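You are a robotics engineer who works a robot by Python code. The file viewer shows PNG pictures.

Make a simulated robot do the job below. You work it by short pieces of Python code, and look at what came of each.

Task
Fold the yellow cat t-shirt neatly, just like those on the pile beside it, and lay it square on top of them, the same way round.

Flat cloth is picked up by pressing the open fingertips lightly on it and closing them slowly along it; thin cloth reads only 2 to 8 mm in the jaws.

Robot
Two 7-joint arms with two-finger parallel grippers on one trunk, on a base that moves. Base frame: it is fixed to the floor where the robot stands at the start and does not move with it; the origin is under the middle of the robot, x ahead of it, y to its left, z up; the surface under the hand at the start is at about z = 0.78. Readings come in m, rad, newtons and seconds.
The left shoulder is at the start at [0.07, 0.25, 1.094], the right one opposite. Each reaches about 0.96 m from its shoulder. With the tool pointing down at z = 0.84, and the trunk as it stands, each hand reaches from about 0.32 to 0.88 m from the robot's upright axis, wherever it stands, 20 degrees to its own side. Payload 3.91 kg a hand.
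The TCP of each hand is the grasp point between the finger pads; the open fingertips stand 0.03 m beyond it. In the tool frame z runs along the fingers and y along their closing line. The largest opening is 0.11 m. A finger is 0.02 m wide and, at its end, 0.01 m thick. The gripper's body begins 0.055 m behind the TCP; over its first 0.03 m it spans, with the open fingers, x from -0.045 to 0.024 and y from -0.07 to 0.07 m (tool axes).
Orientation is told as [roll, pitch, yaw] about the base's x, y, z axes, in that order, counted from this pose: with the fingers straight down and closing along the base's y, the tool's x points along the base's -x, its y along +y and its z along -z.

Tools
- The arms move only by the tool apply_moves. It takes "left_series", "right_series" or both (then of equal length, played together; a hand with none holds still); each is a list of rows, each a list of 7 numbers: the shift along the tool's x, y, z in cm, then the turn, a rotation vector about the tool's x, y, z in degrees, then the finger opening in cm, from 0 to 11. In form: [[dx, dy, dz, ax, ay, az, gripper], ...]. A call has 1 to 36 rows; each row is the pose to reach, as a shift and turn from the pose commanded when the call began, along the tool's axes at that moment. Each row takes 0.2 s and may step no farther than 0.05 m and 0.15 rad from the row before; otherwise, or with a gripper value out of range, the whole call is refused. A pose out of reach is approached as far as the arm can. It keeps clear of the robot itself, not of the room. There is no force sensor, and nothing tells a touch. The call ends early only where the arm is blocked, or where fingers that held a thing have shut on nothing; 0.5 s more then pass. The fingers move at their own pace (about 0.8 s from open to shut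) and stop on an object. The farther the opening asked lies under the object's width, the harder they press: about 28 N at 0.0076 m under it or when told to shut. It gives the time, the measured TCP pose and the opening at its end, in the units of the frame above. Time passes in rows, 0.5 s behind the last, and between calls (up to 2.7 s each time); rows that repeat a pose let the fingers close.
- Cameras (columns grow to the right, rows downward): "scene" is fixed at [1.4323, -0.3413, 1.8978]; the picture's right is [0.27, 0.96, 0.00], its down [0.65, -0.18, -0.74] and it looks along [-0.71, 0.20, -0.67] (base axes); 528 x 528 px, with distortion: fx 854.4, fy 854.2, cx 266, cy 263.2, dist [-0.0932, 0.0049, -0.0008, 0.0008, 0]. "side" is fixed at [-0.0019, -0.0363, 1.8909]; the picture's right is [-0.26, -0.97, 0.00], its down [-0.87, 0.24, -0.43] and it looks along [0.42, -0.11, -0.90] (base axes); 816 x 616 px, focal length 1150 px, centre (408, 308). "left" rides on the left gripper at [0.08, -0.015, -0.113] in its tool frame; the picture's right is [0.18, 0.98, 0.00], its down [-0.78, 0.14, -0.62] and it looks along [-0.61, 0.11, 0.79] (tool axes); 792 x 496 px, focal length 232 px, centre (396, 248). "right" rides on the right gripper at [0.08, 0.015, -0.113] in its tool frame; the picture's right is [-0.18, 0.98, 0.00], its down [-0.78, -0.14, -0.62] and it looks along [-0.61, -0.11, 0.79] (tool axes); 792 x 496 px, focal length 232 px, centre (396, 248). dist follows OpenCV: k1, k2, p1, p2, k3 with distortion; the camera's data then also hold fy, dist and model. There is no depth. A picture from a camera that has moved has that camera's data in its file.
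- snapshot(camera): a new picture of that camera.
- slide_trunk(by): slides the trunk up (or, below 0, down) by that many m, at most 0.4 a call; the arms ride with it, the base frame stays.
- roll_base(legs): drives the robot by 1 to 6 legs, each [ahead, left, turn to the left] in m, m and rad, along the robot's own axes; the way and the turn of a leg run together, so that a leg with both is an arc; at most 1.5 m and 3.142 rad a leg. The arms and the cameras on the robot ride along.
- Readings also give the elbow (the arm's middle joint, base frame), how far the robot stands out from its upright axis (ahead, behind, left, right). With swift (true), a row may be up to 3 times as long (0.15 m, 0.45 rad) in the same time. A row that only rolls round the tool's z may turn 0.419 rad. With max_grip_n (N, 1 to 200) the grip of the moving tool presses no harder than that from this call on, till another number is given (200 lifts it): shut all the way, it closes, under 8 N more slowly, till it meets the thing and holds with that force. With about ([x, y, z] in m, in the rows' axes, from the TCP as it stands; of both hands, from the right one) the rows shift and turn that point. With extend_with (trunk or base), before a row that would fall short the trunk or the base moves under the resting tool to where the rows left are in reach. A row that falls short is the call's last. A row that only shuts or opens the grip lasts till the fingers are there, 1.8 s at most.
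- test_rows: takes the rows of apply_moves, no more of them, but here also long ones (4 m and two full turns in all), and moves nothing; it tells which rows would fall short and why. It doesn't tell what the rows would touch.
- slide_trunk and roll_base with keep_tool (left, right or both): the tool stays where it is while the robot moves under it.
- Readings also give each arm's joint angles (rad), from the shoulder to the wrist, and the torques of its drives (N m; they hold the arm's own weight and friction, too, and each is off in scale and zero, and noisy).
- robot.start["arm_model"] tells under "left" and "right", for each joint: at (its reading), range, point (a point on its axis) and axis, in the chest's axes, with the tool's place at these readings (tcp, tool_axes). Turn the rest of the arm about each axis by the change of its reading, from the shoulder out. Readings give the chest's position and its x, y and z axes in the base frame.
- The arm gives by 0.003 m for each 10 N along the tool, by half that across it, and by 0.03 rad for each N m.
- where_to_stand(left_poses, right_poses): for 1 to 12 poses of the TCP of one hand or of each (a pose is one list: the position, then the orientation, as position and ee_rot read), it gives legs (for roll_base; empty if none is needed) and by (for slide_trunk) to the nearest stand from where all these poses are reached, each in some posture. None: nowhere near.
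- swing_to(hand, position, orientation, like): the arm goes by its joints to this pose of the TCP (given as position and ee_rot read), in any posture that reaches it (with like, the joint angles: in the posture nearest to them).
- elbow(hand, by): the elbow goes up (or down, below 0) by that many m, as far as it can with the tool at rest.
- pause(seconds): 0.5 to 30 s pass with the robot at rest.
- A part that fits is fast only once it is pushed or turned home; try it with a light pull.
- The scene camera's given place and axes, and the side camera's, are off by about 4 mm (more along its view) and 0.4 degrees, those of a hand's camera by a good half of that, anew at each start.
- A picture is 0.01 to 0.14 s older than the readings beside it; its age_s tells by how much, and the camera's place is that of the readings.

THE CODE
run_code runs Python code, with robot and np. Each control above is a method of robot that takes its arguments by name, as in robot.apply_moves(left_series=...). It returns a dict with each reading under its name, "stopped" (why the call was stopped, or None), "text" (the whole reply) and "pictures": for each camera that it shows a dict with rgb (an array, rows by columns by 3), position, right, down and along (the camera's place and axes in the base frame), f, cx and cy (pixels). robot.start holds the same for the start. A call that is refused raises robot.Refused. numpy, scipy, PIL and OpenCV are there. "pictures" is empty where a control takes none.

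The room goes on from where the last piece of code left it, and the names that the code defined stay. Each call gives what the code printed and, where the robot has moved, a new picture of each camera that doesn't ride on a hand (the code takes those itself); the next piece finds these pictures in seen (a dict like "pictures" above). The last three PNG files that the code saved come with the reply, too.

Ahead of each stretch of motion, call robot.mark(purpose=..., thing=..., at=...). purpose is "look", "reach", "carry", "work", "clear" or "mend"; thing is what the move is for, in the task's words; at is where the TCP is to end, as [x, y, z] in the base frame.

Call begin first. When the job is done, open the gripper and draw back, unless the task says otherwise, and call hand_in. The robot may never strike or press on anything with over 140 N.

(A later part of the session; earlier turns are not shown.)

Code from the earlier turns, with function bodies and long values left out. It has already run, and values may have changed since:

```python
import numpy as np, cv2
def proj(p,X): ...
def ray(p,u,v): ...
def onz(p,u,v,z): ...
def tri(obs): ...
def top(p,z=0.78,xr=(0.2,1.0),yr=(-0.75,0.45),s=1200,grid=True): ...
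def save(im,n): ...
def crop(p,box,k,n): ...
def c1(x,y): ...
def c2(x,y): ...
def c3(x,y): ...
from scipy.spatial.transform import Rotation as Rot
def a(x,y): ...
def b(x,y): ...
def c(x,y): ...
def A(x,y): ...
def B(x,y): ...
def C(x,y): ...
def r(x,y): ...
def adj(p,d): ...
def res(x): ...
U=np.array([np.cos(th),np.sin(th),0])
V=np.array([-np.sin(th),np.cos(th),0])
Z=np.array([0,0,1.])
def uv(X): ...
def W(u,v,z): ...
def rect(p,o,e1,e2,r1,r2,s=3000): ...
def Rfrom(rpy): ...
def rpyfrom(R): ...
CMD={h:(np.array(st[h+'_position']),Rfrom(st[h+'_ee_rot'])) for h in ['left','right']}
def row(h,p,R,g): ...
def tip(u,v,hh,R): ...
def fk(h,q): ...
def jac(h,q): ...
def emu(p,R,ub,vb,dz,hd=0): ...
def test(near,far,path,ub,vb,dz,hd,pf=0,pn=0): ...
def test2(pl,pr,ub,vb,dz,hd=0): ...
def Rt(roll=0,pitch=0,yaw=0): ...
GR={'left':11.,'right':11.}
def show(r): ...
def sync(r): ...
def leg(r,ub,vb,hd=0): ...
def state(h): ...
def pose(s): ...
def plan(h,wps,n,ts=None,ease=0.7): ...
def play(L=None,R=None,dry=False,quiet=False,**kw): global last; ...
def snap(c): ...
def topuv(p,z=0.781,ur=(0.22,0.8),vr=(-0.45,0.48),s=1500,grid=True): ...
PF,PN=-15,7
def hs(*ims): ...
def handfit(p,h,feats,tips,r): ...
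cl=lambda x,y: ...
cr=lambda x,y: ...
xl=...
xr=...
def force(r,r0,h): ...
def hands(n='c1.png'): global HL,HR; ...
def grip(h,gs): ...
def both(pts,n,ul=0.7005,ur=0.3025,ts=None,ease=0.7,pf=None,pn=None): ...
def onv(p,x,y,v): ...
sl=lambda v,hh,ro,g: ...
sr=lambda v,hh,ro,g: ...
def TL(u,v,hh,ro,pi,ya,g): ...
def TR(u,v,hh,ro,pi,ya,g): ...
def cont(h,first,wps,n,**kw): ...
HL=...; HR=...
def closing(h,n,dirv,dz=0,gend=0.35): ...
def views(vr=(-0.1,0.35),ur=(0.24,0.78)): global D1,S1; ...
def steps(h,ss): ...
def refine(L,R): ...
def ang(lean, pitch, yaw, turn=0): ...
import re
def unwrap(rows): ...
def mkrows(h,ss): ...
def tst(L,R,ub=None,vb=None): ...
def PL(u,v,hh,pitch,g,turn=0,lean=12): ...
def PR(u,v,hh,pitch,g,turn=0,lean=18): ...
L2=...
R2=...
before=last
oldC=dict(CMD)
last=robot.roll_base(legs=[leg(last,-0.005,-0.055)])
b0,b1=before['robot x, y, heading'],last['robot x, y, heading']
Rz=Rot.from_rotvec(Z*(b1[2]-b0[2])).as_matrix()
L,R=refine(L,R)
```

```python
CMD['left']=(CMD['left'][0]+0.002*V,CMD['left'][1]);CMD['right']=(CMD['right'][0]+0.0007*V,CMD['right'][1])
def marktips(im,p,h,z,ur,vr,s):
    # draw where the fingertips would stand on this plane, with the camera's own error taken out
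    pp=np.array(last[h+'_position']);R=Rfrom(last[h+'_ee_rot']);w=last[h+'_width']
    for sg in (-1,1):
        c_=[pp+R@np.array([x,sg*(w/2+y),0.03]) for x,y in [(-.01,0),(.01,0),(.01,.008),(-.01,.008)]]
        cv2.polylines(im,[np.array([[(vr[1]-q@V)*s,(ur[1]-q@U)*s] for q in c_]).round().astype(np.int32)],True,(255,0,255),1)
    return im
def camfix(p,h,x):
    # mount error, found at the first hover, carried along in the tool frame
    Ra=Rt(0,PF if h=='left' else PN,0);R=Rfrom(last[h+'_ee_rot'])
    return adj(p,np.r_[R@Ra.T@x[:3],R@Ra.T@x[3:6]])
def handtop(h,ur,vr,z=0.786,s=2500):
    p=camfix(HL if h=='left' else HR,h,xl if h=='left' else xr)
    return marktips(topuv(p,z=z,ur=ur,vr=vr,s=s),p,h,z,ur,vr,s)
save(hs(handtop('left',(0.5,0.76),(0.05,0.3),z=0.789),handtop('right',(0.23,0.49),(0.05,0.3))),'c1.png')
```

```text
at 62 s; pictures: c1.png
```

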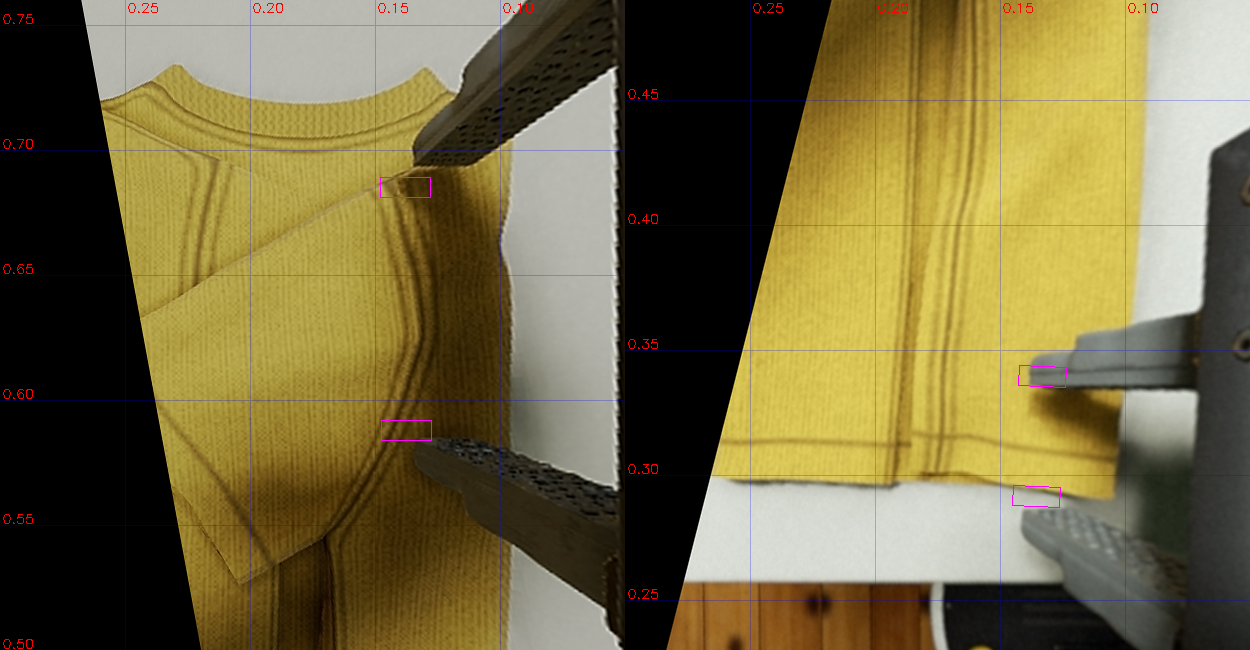

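```python
robot.mark(purpose='work',thing='yellow cat t-shirt',at=W(0.63,0.11,0.816).tolist())
free=last
L=plan('left',[PL(0.628,0.134,0.0065,0,9,lean=0),PL(0.63,0.122,0.006,0,9,lean=0),PL(0.632,0.109,0.0055,0,9,lean=0),PL(0.632,0.108,0.018,0,9,lean=0),PL(0.625,0.115,0.045,0,8,lean=0)],14,ts=[5,8,11,12.5,14],ease=0)
R=plan('right',[PR(0.3195,0.138,0.0025,0,4,turn=-3),PR(0.3195,0.138,0.0025,0,4,turn=-3)],14,ts=[4,14],ease=0)
if play(L,R): print([force(last,free,h) for h in CMD]);hands();views()
```

```text
left tip uvh [0.6269 0.1203 0.0468] err mm [-0.1  1.4  0.8] rot err [-0.2 -0.   0.1] w 0.0796 tq [33.33, -0.49, 7.72, 0.52, 0.15, -0.03, 0.09]
right tip uvh [0.3215 0.1346 0.0042] err mm [-0.8  0.5  2.2] rot err [0.3 0.1 0.4] w 0.0399 tq [17.78, -2.4, 7.18, 0.7, -0.42, 0.08, 0.07]
stopped None clock 64.9 base [-0.0289, -0.0506, -0.415] chest [-0.0225, -0.0502, 1.0946]
[array([-1.8,  0.8,  1.2]), array([ 0.6, -0.6,  6.1])]
at 65 s; pictures: scene, side, c1.png, c2.png
```

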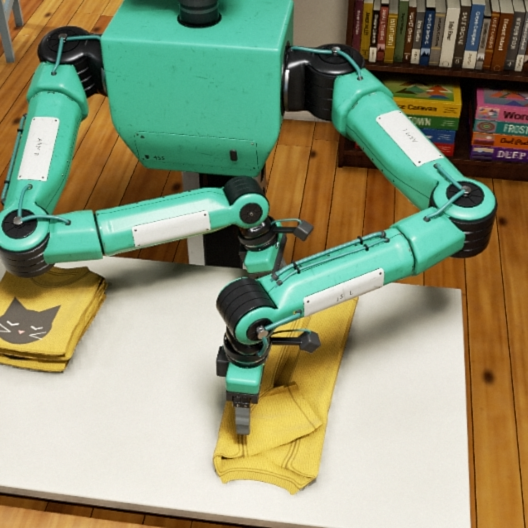

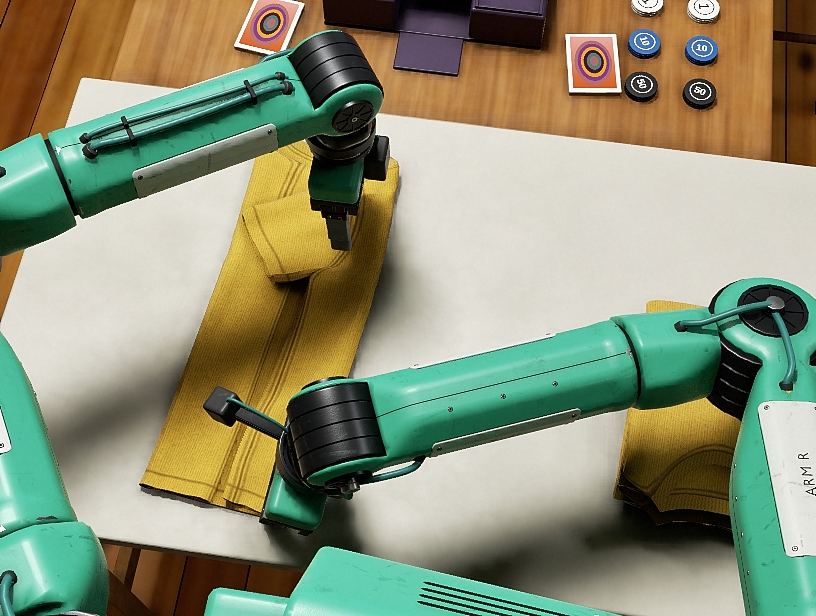

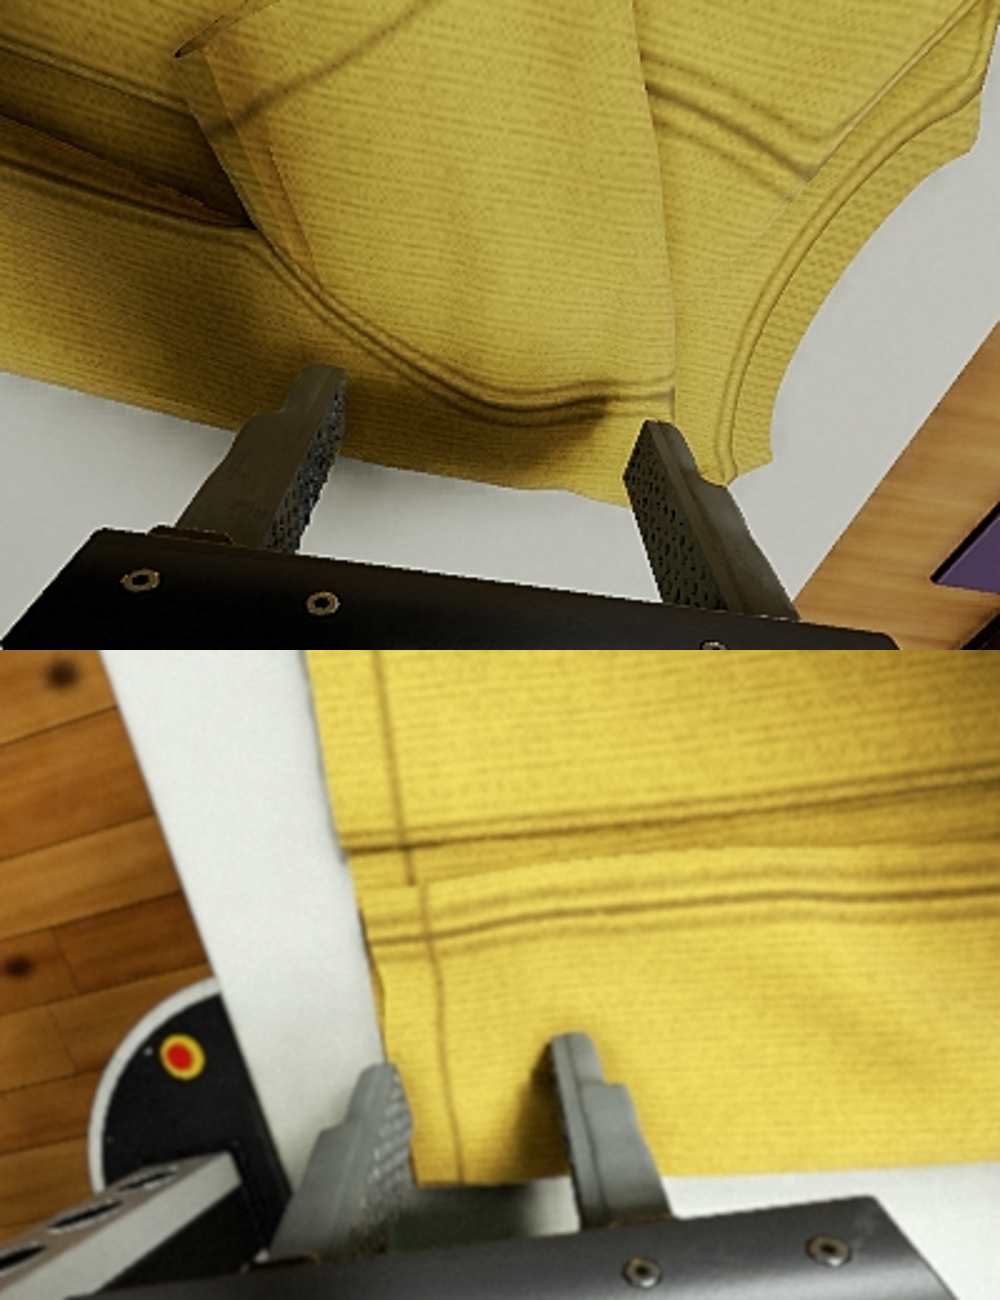

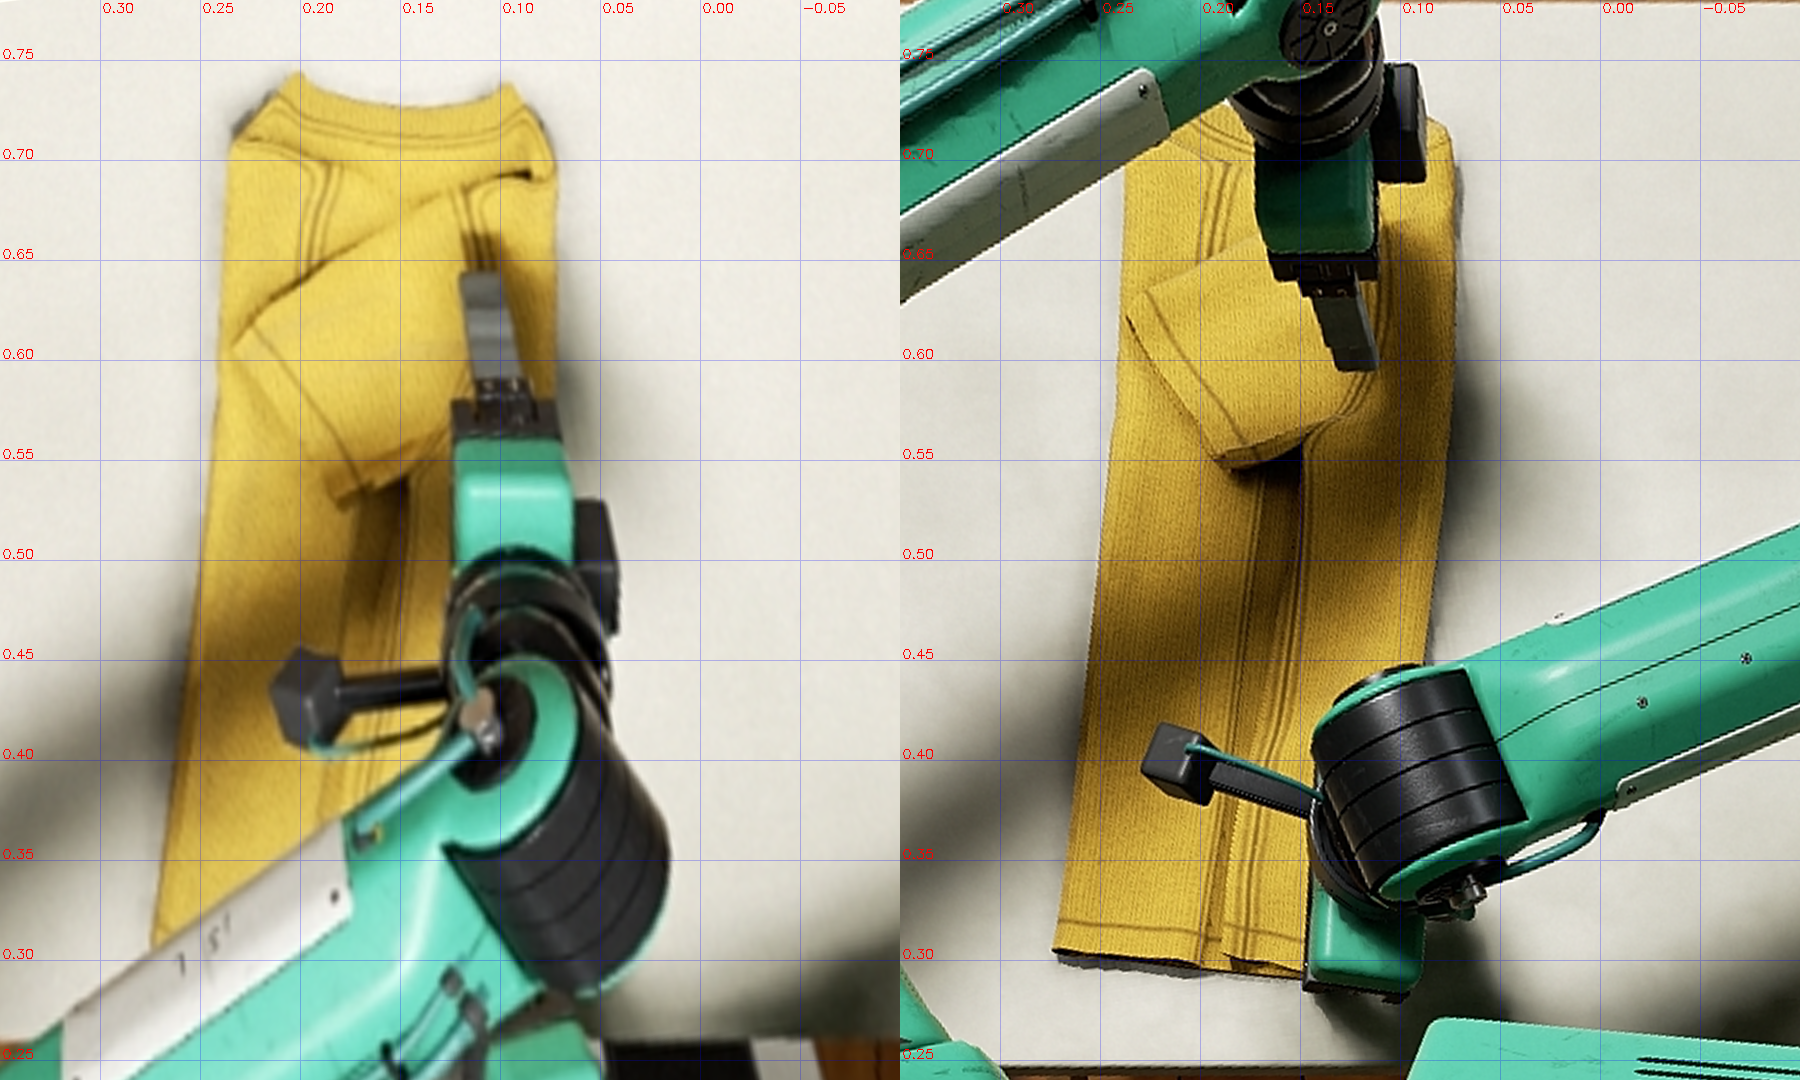

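```python
robot.mark(purpose='reach',thing='yellow cat t-shirt',at=W(0.33,0.25,0.812).tolist())
L=plan('left',[PL(0.52,0.2,0.07,0,5.5,turn=-3,lean=7),PL(0.37,0.245,0.055,0,4,turn=-7),PL(0.329,0.244,0.028,0,4,turn=-7)],12,ease=0.6)
L,_=refine(L,None)
if play(L,None):
    hands();save(hs(handtop('left',(0.23,0.49),(0.08,0.33)),handtop('right',(0.23,0.49),(0.05,0.3),z=0.784)),'c2.png')
```

```text
left tip uvh [0.3305 0.2475 0.0293] err mm [-0.6 -0.4  0.3] rot err [-0.5 -0.2  0.1] w 0.0396 tq [11.47, 2.97, 5.17, 1.99, 0.26, 0.08, 0.13]
right tip uvh [0.3214 0.1346 0.0042] err mm [-0.9  0.5  2.2] rot err [0.3 0.1 0.4] w 0.0399 tq [18.15, -2.26, 7.42, 0.57, -0.24, -0.1, 0.01]
stopped None clock 68.3 base [-0.0289, -0.0506, -0.415] chest [-0.0233, -0.0491, 1.0942]
at 68 s; pictures: scene, side, c1.png, c2.png
```

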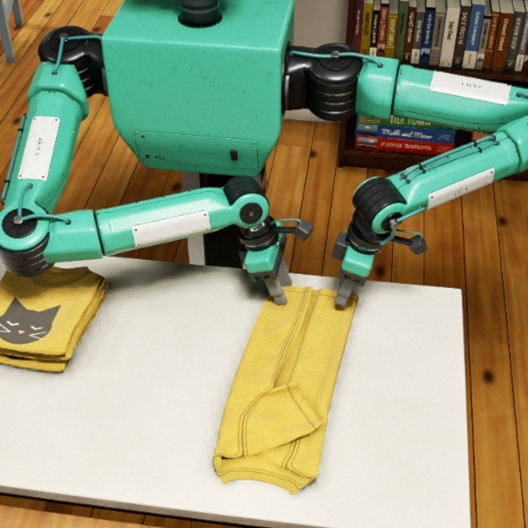

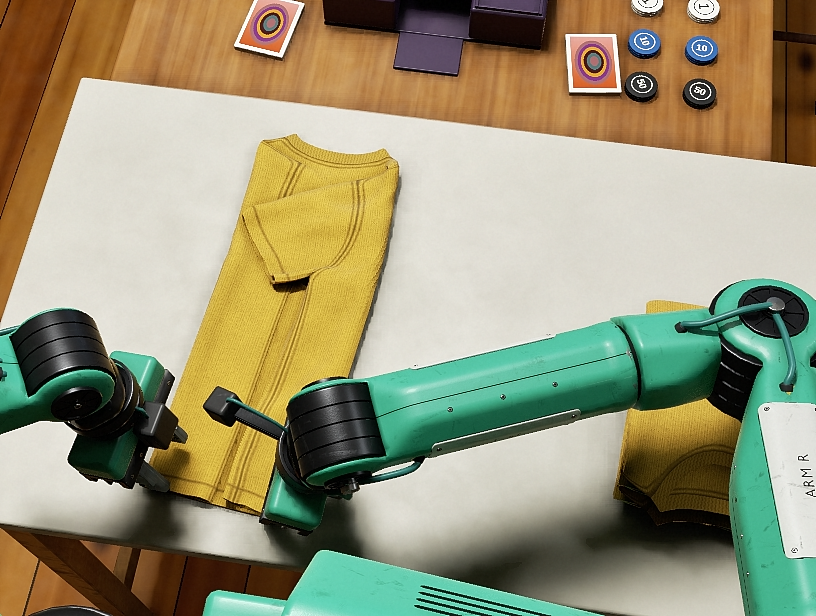

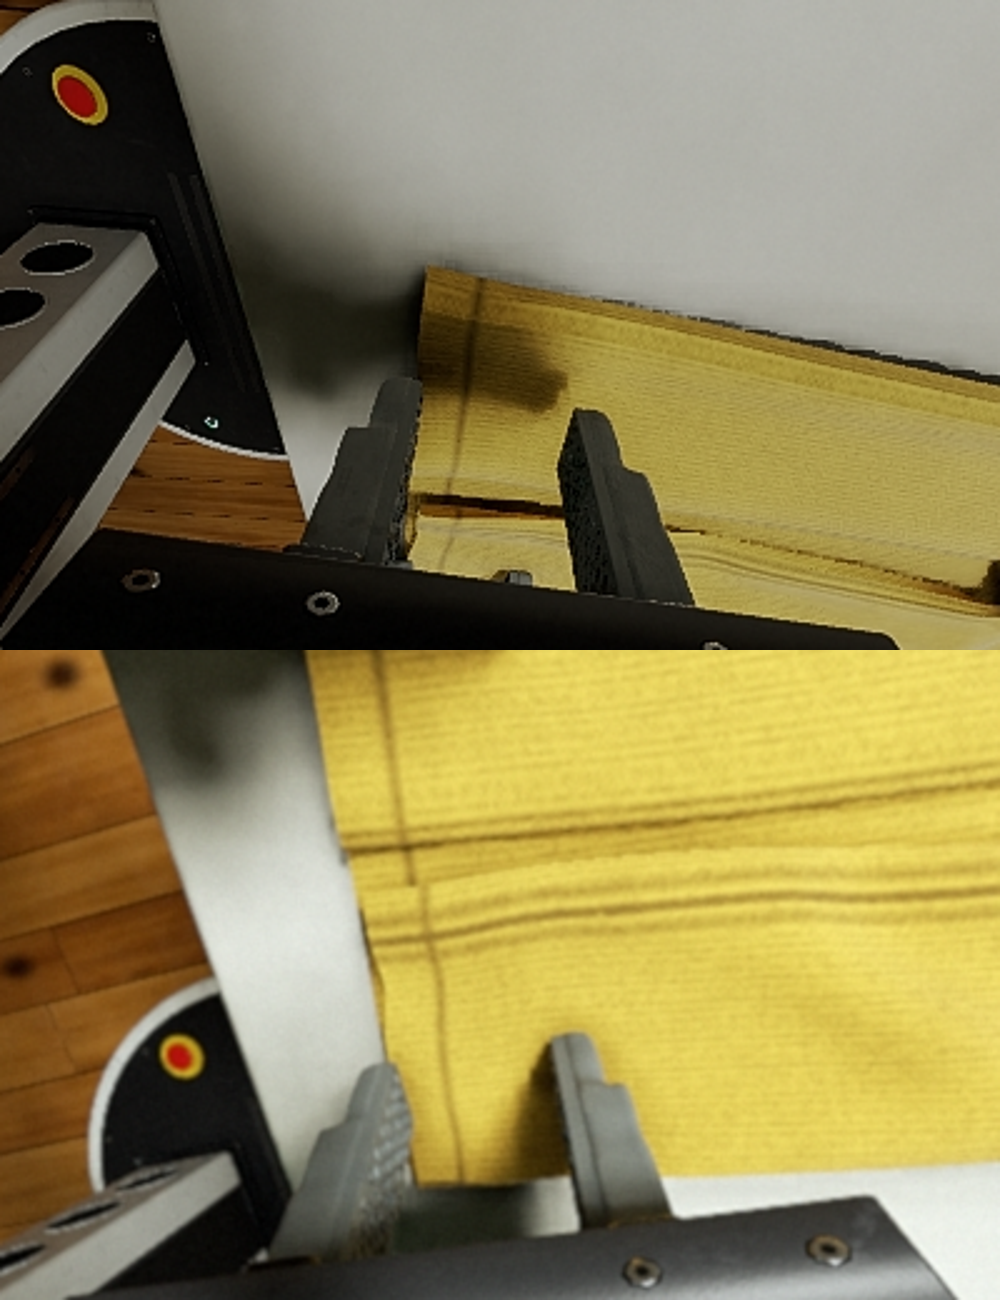

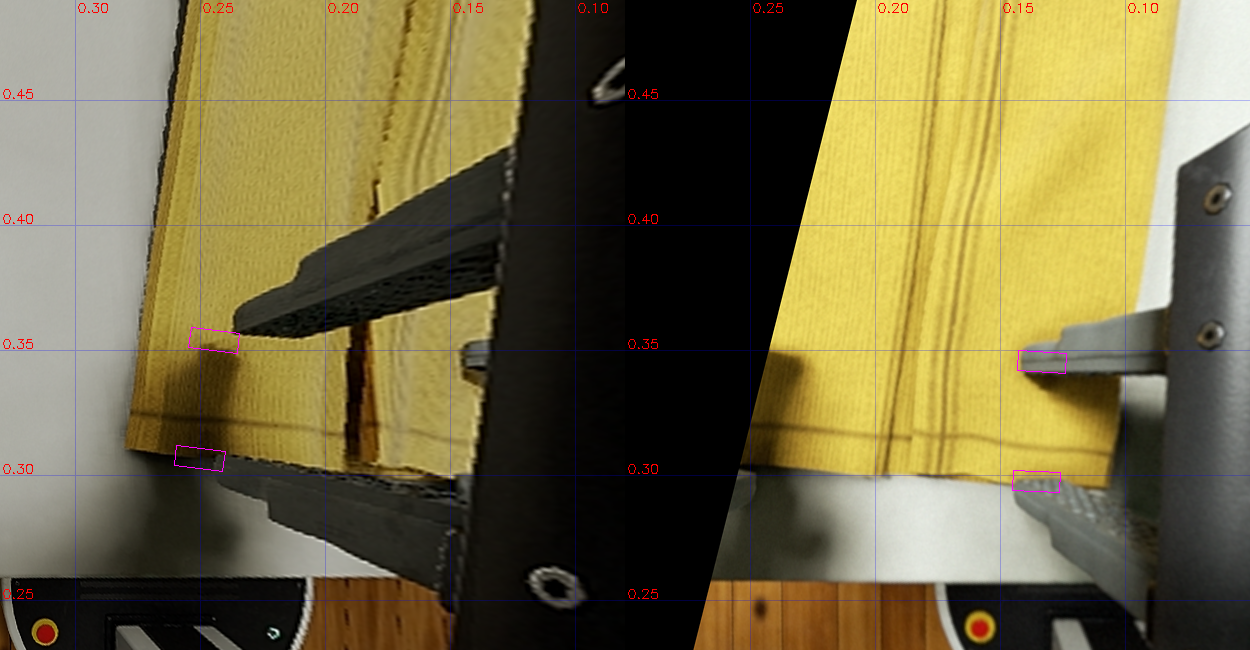

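```python
free2=last
L=plan('left',[PL(0.3325,0.2435,0.001,0,4,turn=-7)],4)
play(L,None);print(force(last,free2,'left'),force(last,free,'right'));hands()
```

```text
left tip uvh [0.3336 0.2464 0.0047] err mm [-1.  -0.9  2.7] rot err [-0.4 -0.   0. ] w 0.0398 tq [8.5, 3.0, 3.7, 1.13, -0.21, 0.34, 0.1]
right tip uvh [0.3214 0.1346 0.0042] err mm [-1.   0.5  2.2] rot err [0.3 0.  0.3] w 0.0399 tq [17.93, -2.5, 7.95, 1.07, -0.08, -0.12, -0.09]
stopped None clock 69.5 base [-0.0289, -0.0506, -0.415] chest [-0.0244, -0.0491, 1.0944]
[ 0.4 -0.3  8.1] [ 0.9 -0.1  4.3]
at 70 s; pictures: scene, side, c1.png
```

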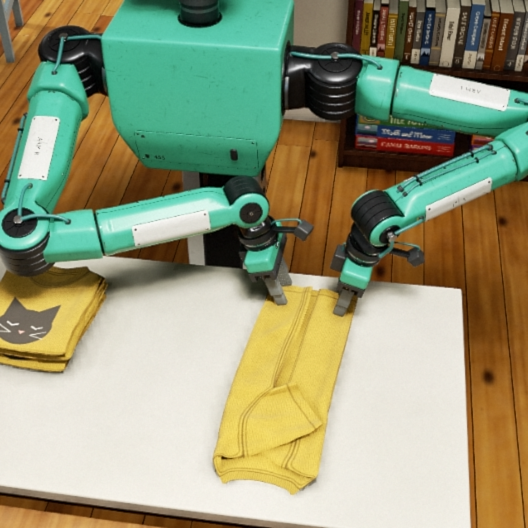

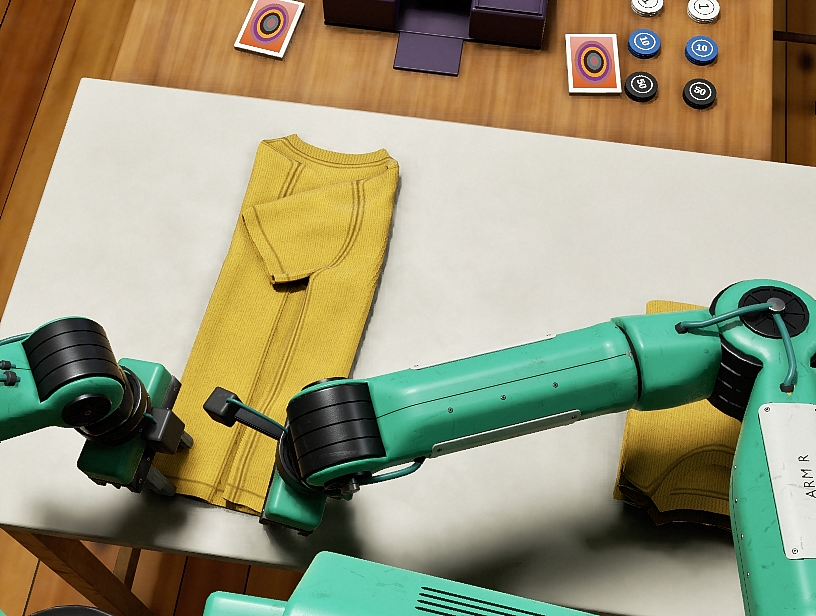

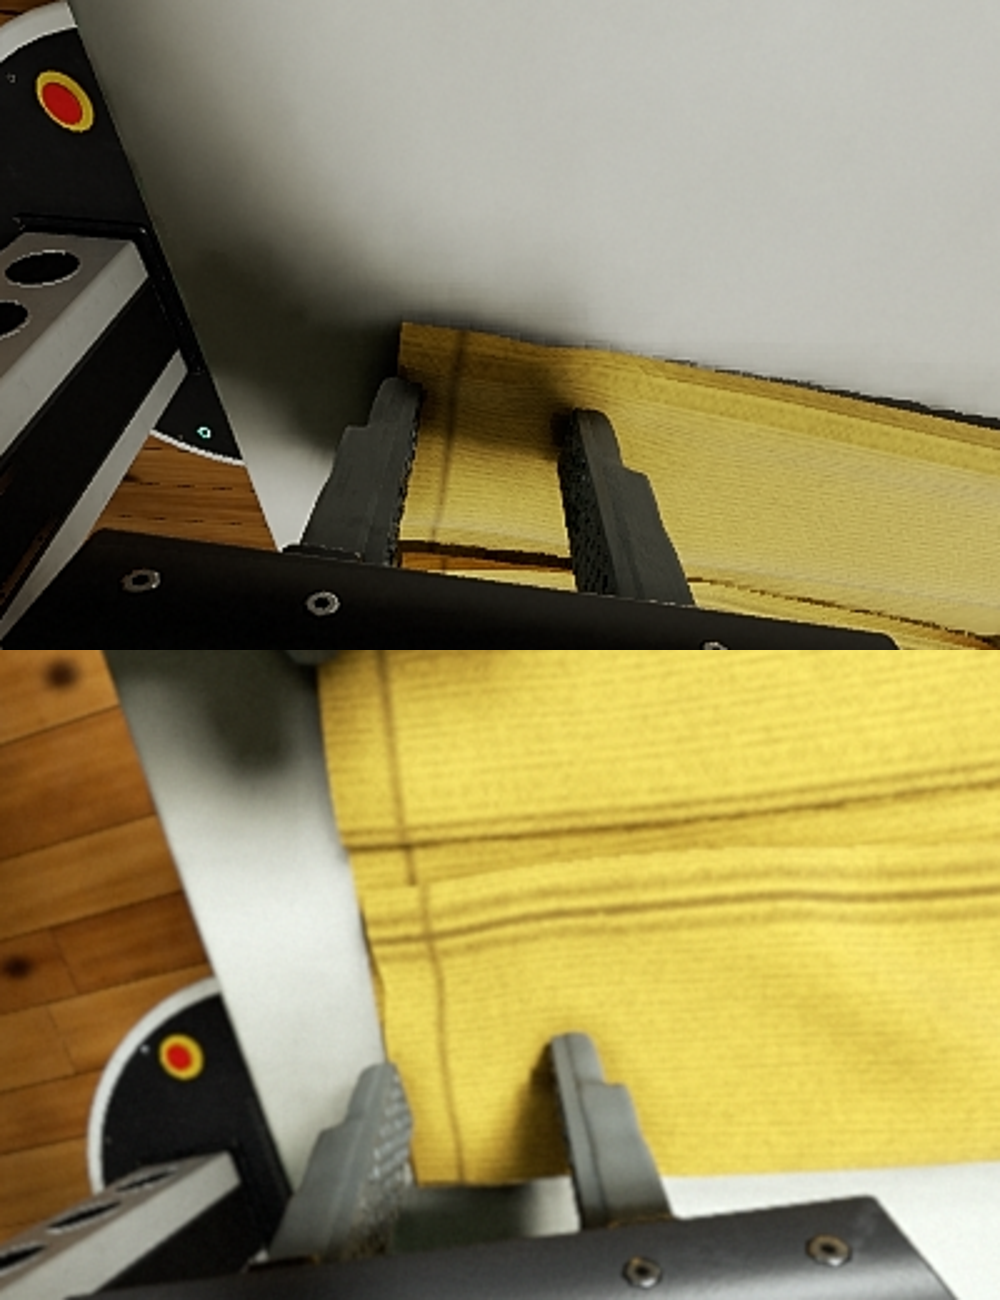

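```python
play(closing('left',8,(0.993,-0.12),0,gend=0.75),closing('right',8,(0.998,-0.06),-0.001,gend=0.75));print(force(last,free2,'left'),force(last,free,'right'));hands()
```

```text
left tip uvh [0.3491 0.2447 0.005 ] err mm [-1.4 -0.8  3. ] rot err [-0.   0.3  0.2] w 0.0073 tq [10.32, 3.69, 3.97, 0.81, -0.39, 0.25, 0.07]
right tip uvh [0.3371 0.1346 0.0038] err mm [-1.6  1.5  2.8] rot err [ 0.  -0.1  0.2] w 0.0037 tq [19.06, -0.95, 6.7, -0.11, -0.5, -0.02, 0.03]
stopped None clock 71.7 base [-0.0289, -0.0506, -0.415] chest [-0.0247, -0.0491, 1.0942]
[-0.3 -2.3  4.4] [-1.9  1.6  5.8]
at 72 s; pictures: scene, side, c1.png
```

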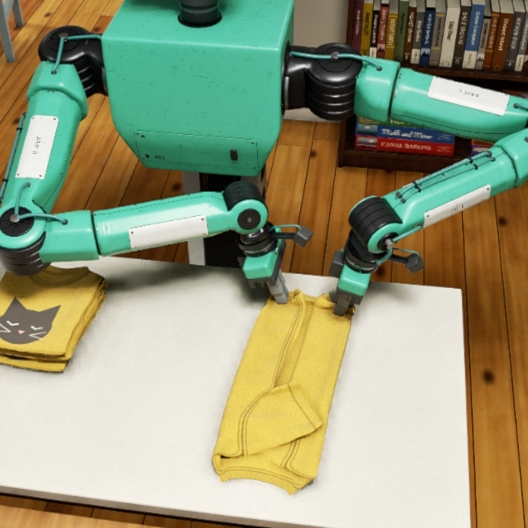

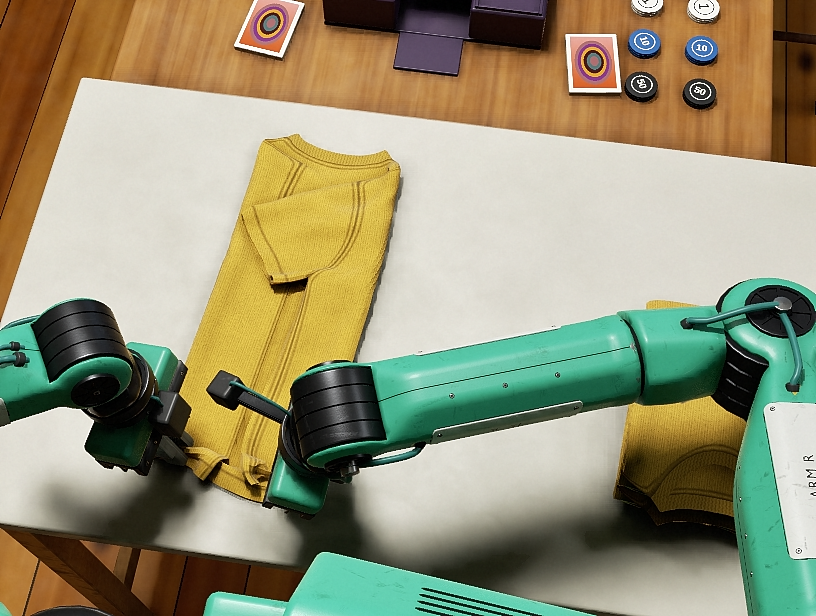

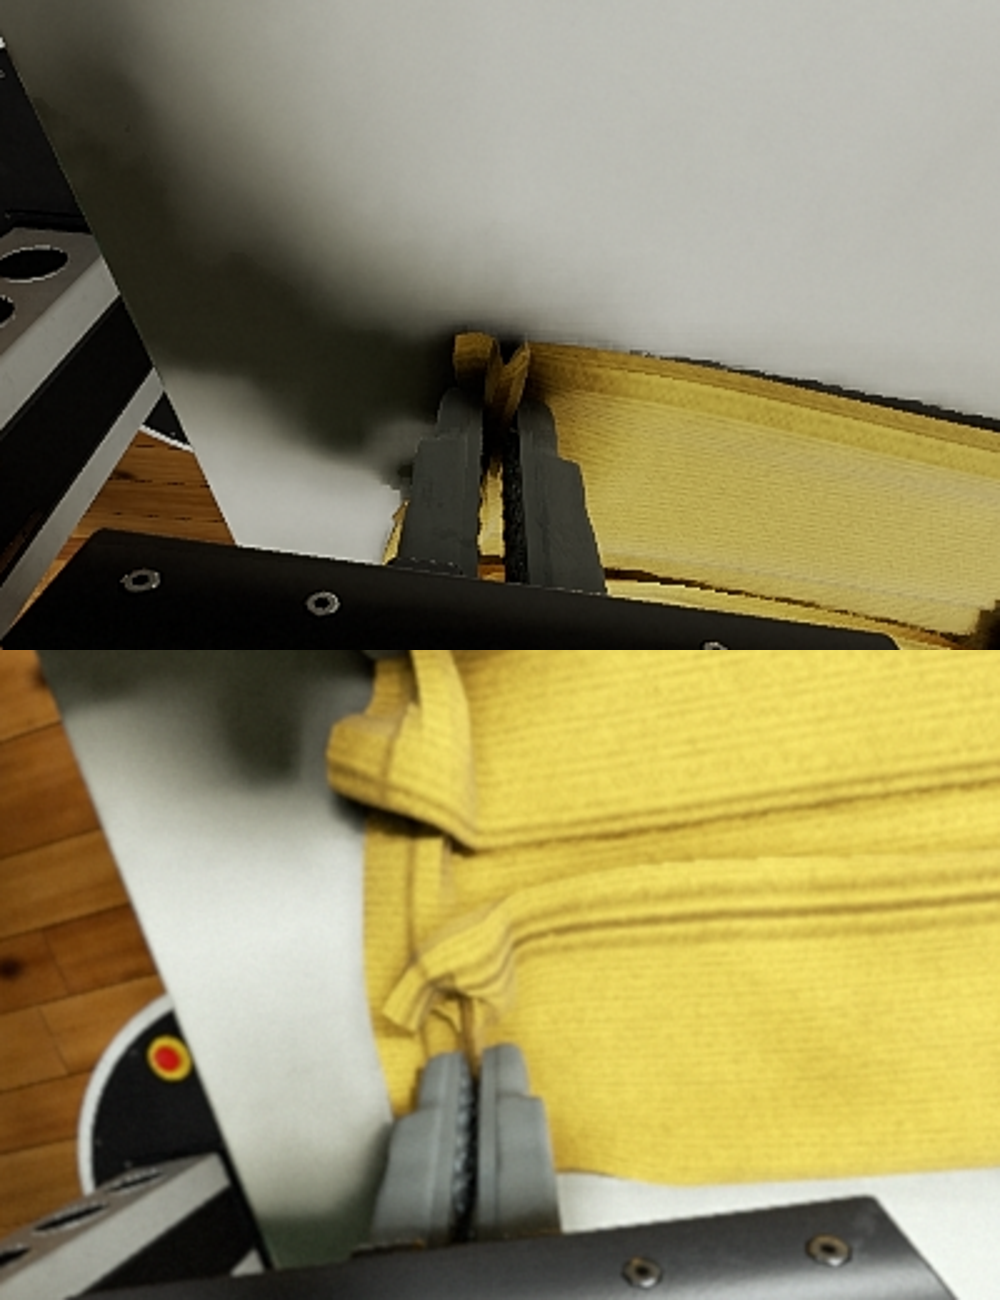

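```python
robot.mark(purpose='mend',thing='yellow cat t-shirt',at=W(0.33,0.13,0.812).tolist())
s0=state('right');R=[]
for g in [1.0,1.8,2.6,3.4,4.0]:
    t=s0.copy();t[0]-= (g-0.75)/200*0.998-0.0015;t[1]+=(g-0.75)/200*0.06;t[2]+=0.0017;t[6]=g;R.append(t)
R+=[PR(0.3215,0.138,0.010,0,4,turn=-4),PR(0.326,0.138,0.015,0,4,turn=-5),PR(0.3275,0.138,0.009,0,4,turn=-6),PR(0.3275,0.138,0.0012,0,4,turn=-6)]
play(None,np.array(R));print(force(last,free,'right'));hands()
```

```text
left tip uvh [0.3494 0.2446 0.005 ] err mm [-1.1 -0.9  3. ] rot err [-0.   0.3  0.1] w 0.0073 tq [10.08, 3.44, 3.95, 0.82, -0.19, 0.14, 0.05]
right tip uvh [0.3299 0.1348 0.0037] err mm [-0.7  0.7  3. ] rot err [ 0.  -0.2  0.1] w 0.0401 tq [17.27, -3.12, 7.12, 0.73, -0.26, -0.26, 0.01]
stopped None clock 73.8 base [-0.0289, -0.0506, -0.415] chest [-0.0245, -0.0493, 1.0944]
[ 1.3 -2.3  7. ]
at 74 s; pictures: scene, side, c1.png
```

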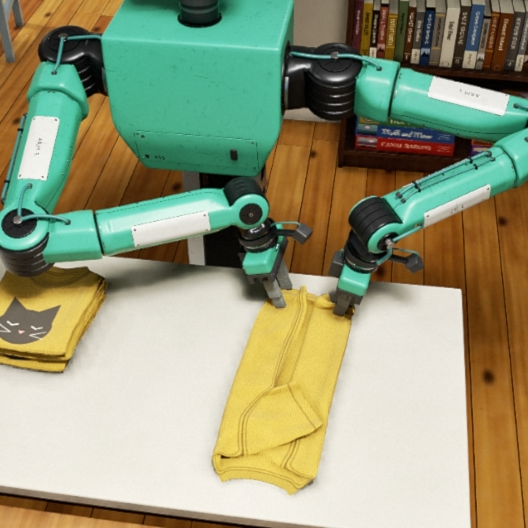

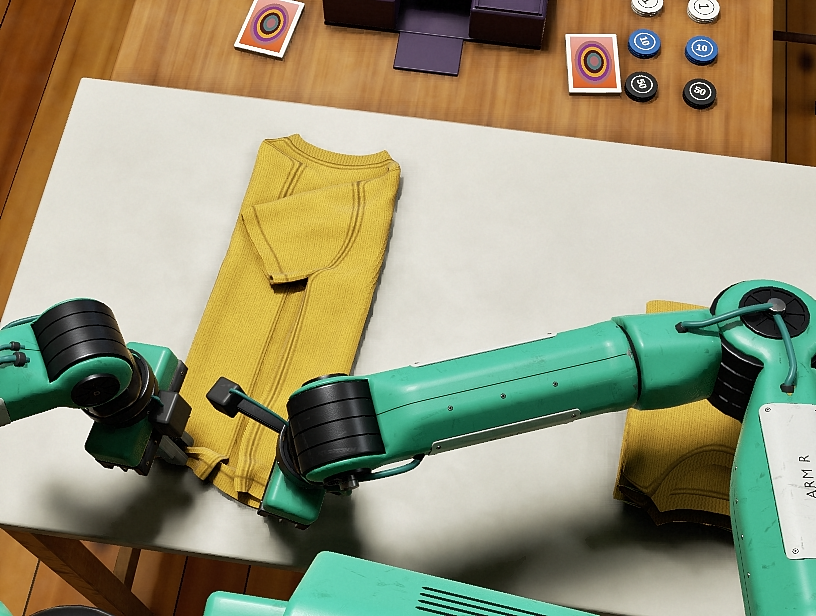

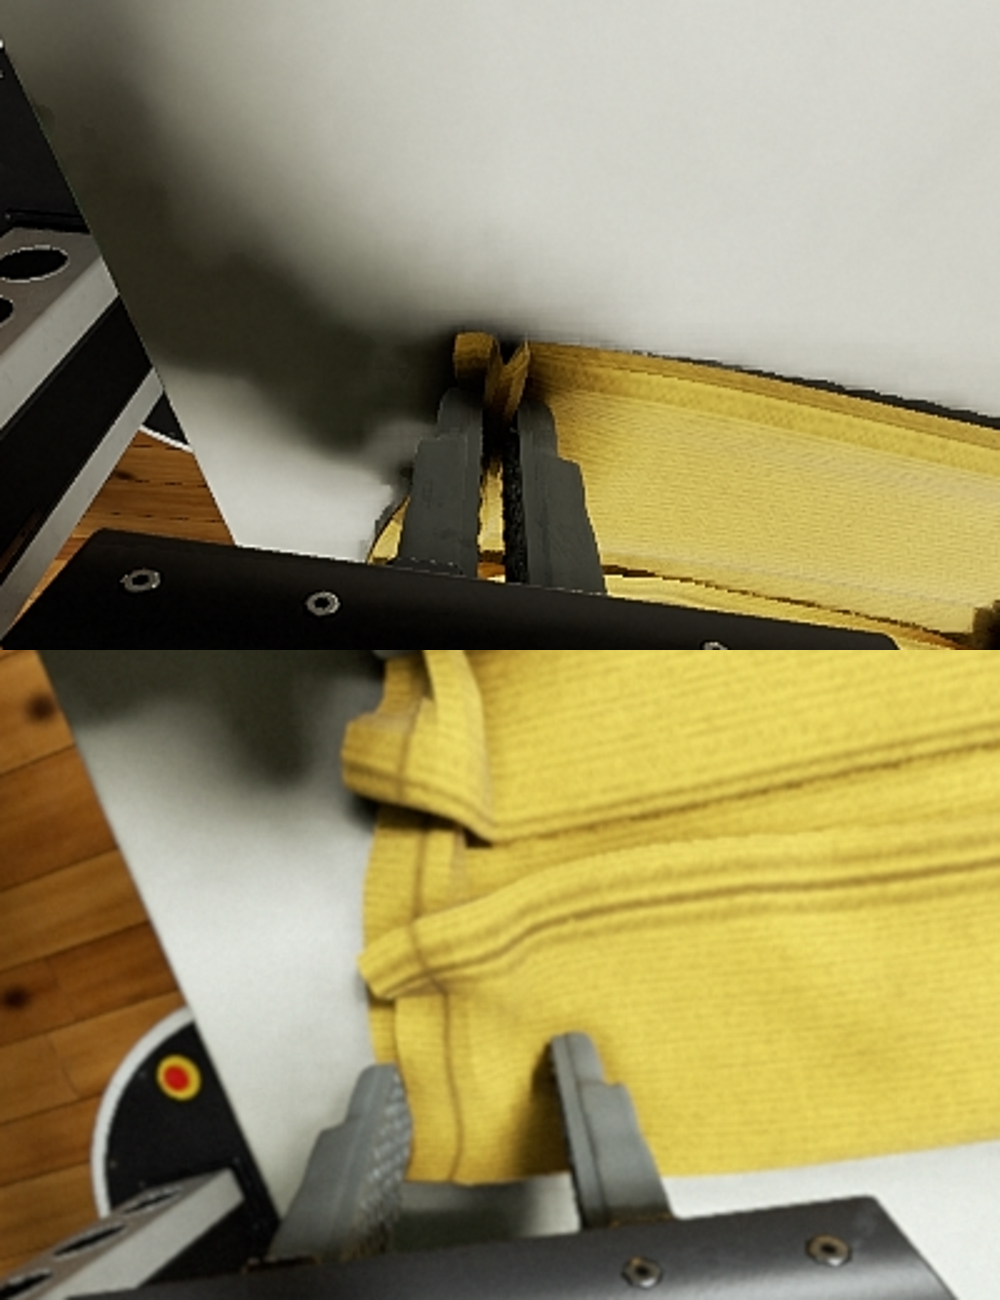

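```python
R=np.array([PR(0.328,0.138,0.009,0,4,turn=-6),PR(0.3315,0.138,0.011,0,4,turn=-6),PR(0.332,0.138,0.005,0,4,turn=-6),PR(0.332,0.138,0.001,0,4,turn=-6),PR(0.332,0.138,0.001,0,4,turn=-6)])
keep=(CMD['right'],GR['right']);CMD['right']=pose(R[-1]);R2_=closing('right',8,(0.995,-0.1),0,gend=0.75);CMD['right'],GR['right']=keep
play(None,np.vstack([R,R2_]));print(force(last,free,'right'));hands()
```

```text
left tip uvh [0.3494 0.2447 0.005 ] err mm [-1.1 -0.8  3. ] rot err [-0.1  0.3  0.2] w 0.0073 tq [9.65, 3.26, 3.77, 0.89, -0.28, 0.13, 0.1]
right tip uvh [0.3492 0.1338 0.004 ] err mm [-2.   1.4  3.5] rot err [-0.   0.  -0.1] w 0.0065 tq [18.63, -1.21, 6.17, -0.47, -0.59, 0.23, -0.05]
stopped None clock 76.7 base [-0.0289, -0.0506, -0.415] chest [-0.0249, -0.0492, 1.0949]
[-2.1  0.2  7.5]
at 77 s; pictures: scene, side, c1.png
```

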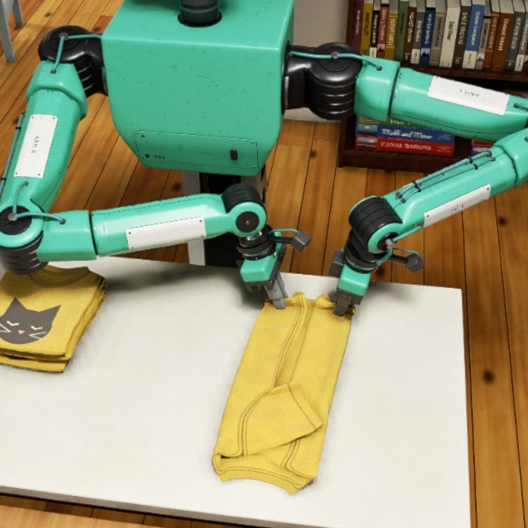

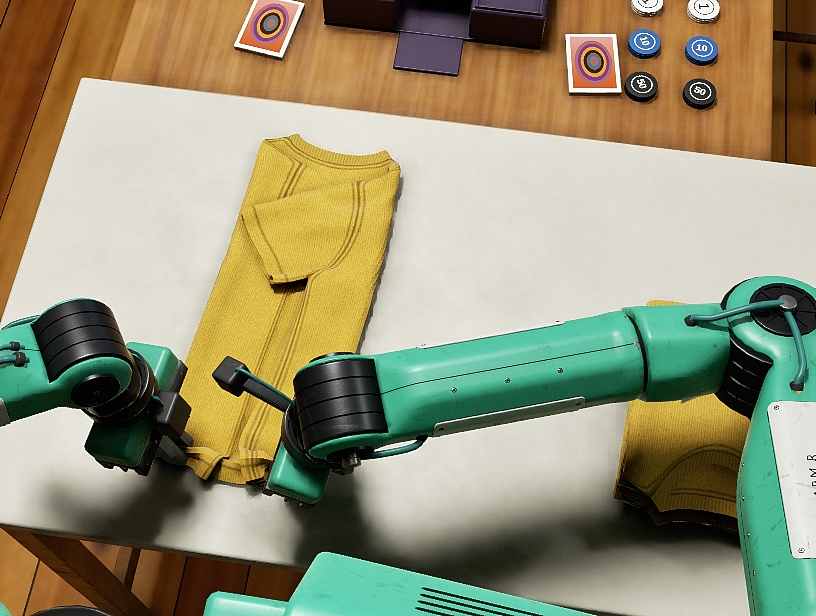

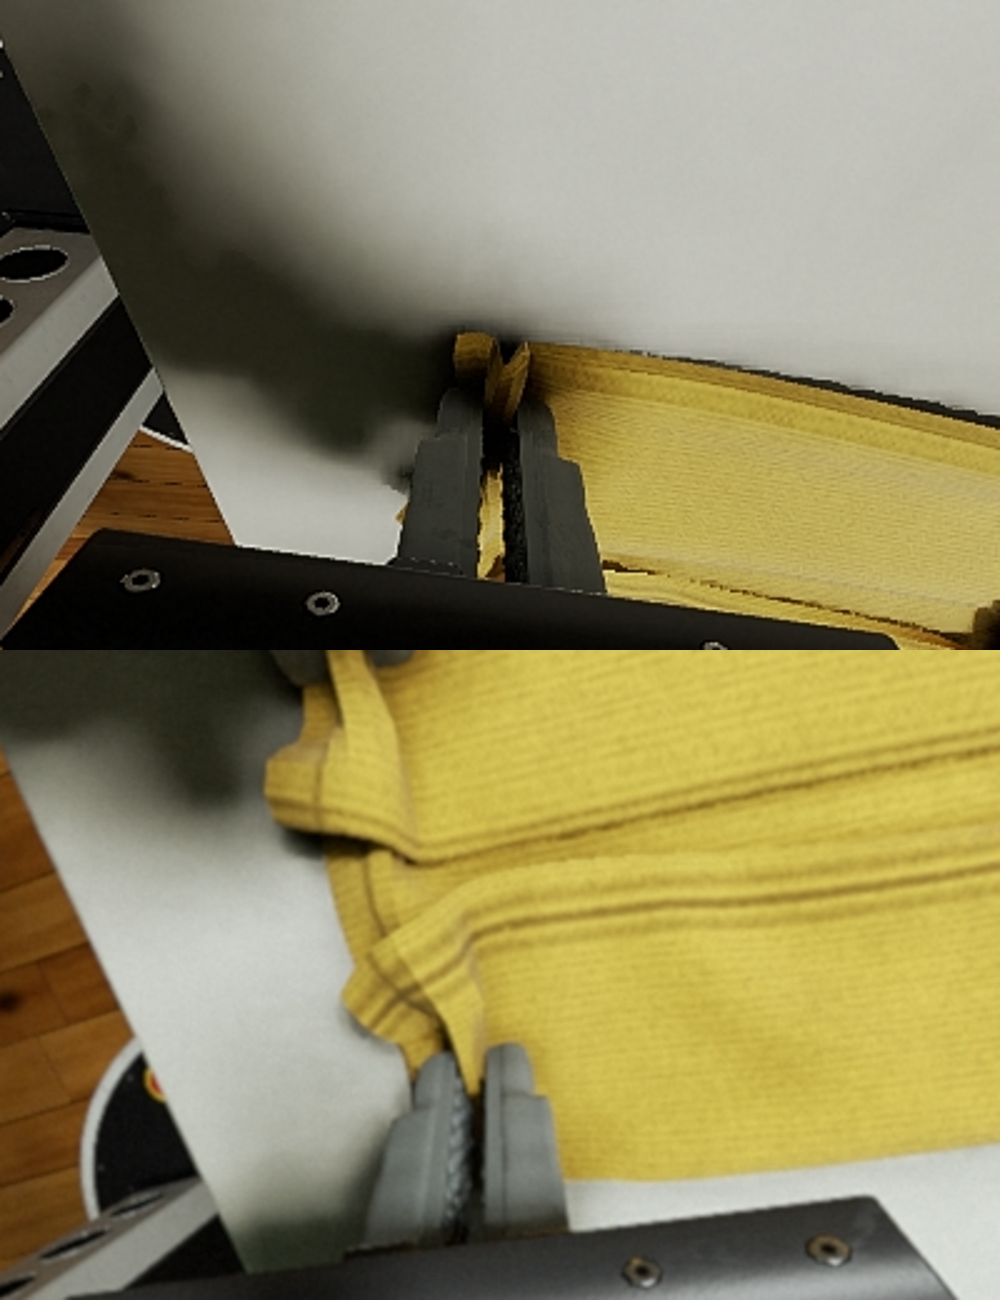

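```python
robot.mark(purpose='work',thing='yellow cat t-shirt',at=W(0.70,0.21,0.83).tolist())
arc=[(0.035,0.045,3),(0.18,0.105,8),(0.45,0.142,14),(0.735,0.12,20),(0.925,0.066,24),(1.0,0.026,26)]
def arcs(fn,a_,b_,t0):
    return [fn(a_[0]+f*(b_[0]-a_[0]),a_[1]+f*(b_[1]-a_[1]),hh,pi,0,turn=t0+f*(-3-t0)) for f,hh,pi in arc]
L=plan('left',arcs(PL,(0.3485,0.2415),(0.692,0.203),-7),22,ts=np.arange(1,7),ease=0.5)
R=plan('right',arcs(PR,(0.348,0.1365),(0.679,0.099),-6),22,ts=np.arange(1,7),ease=0.5)
L,R=refine(L,R)
if play(L,R): hands();views()
```

```text
TEST right hand would fall short: row 20, 21, 22 (row 20: joint 2 at its end (1 is at the shoulder); short by 0.009 m and 0.0 rad; no clear posture reaches the last pose from here; it does with the base 0.1 m ahead and 0.0 to the left; it does with the tool turned by [0.087, -0.436, -0.262] rad about the base axes; with extend_with the robot looks for a place from which the rows are in reach)
at 77 s; pictures: scene, side
```

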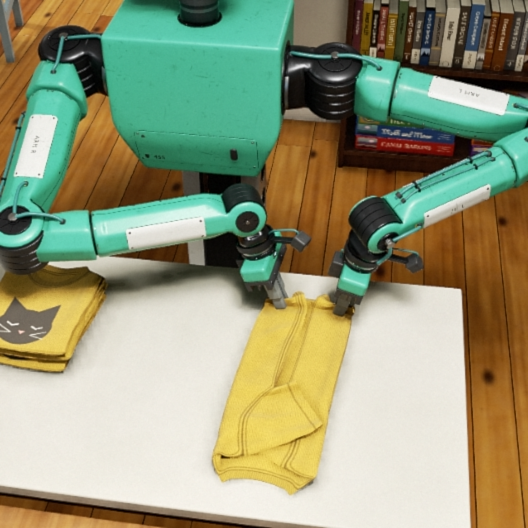

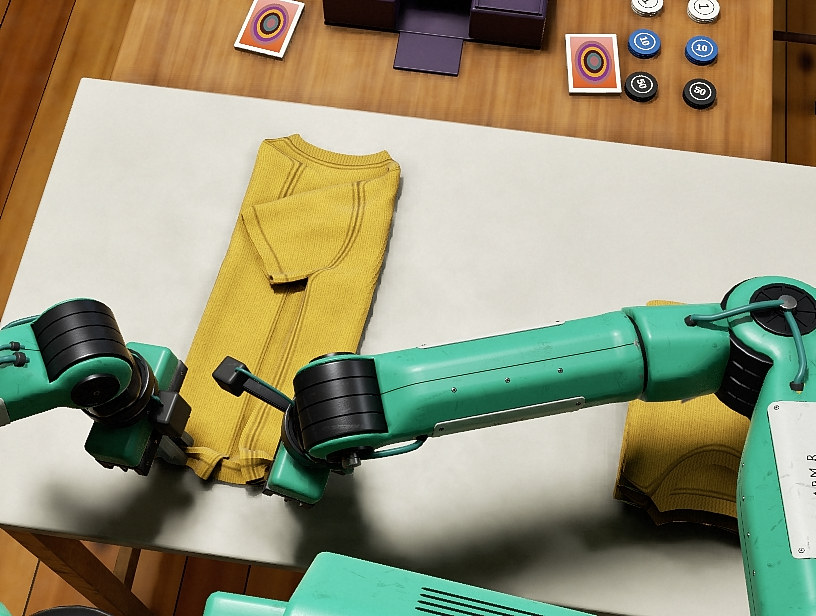

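```python
arc=[(0.035,0.045,3),(0.18,0.105,8),(0.45,0.142,13),(0.735,0.12,16),(0.925,0.066,17),(1.0,0.026,17)]
L=plan('left',arcs(PL,(0.3485,0.2415),(0.692,0.203),-7),22,ts=np.arange(1,7),ease=0.5)
R=plan('right',arcs(PR,(0.348,0.1365),(0.679,0.099),-6),22,ts=np.arange(1,7),ease=0.5)
L,R=refine(L,R)
if play(L,R): hands();views()
```

```text
left tip uvh [0.6934 0.2076 0.0279] err mm [-0.7  0.7  0.9] rot err [-0.3 -0.1  0.1] w 0.0071 tq [38.2, 0.88, 6.38, 1.14, 0.36, -0.13, 0.15]
right tip uvh [0.6818 0.0959 0.026 ] err mm [-0.1  1.1  0.5] rot err [-0.2  0.1  0.1] w 0.0061 tq [28.13, -2.68, 4.98, 1.69, 0.24, -0.11, -0.05]
stopped None clock 82.2 base [-0.0289, -0.0506, -0.415] chest [-0.0211, -0.0506, 1.0952]
at 82 s; pictures: scene, side, c1.png, c2.png
```

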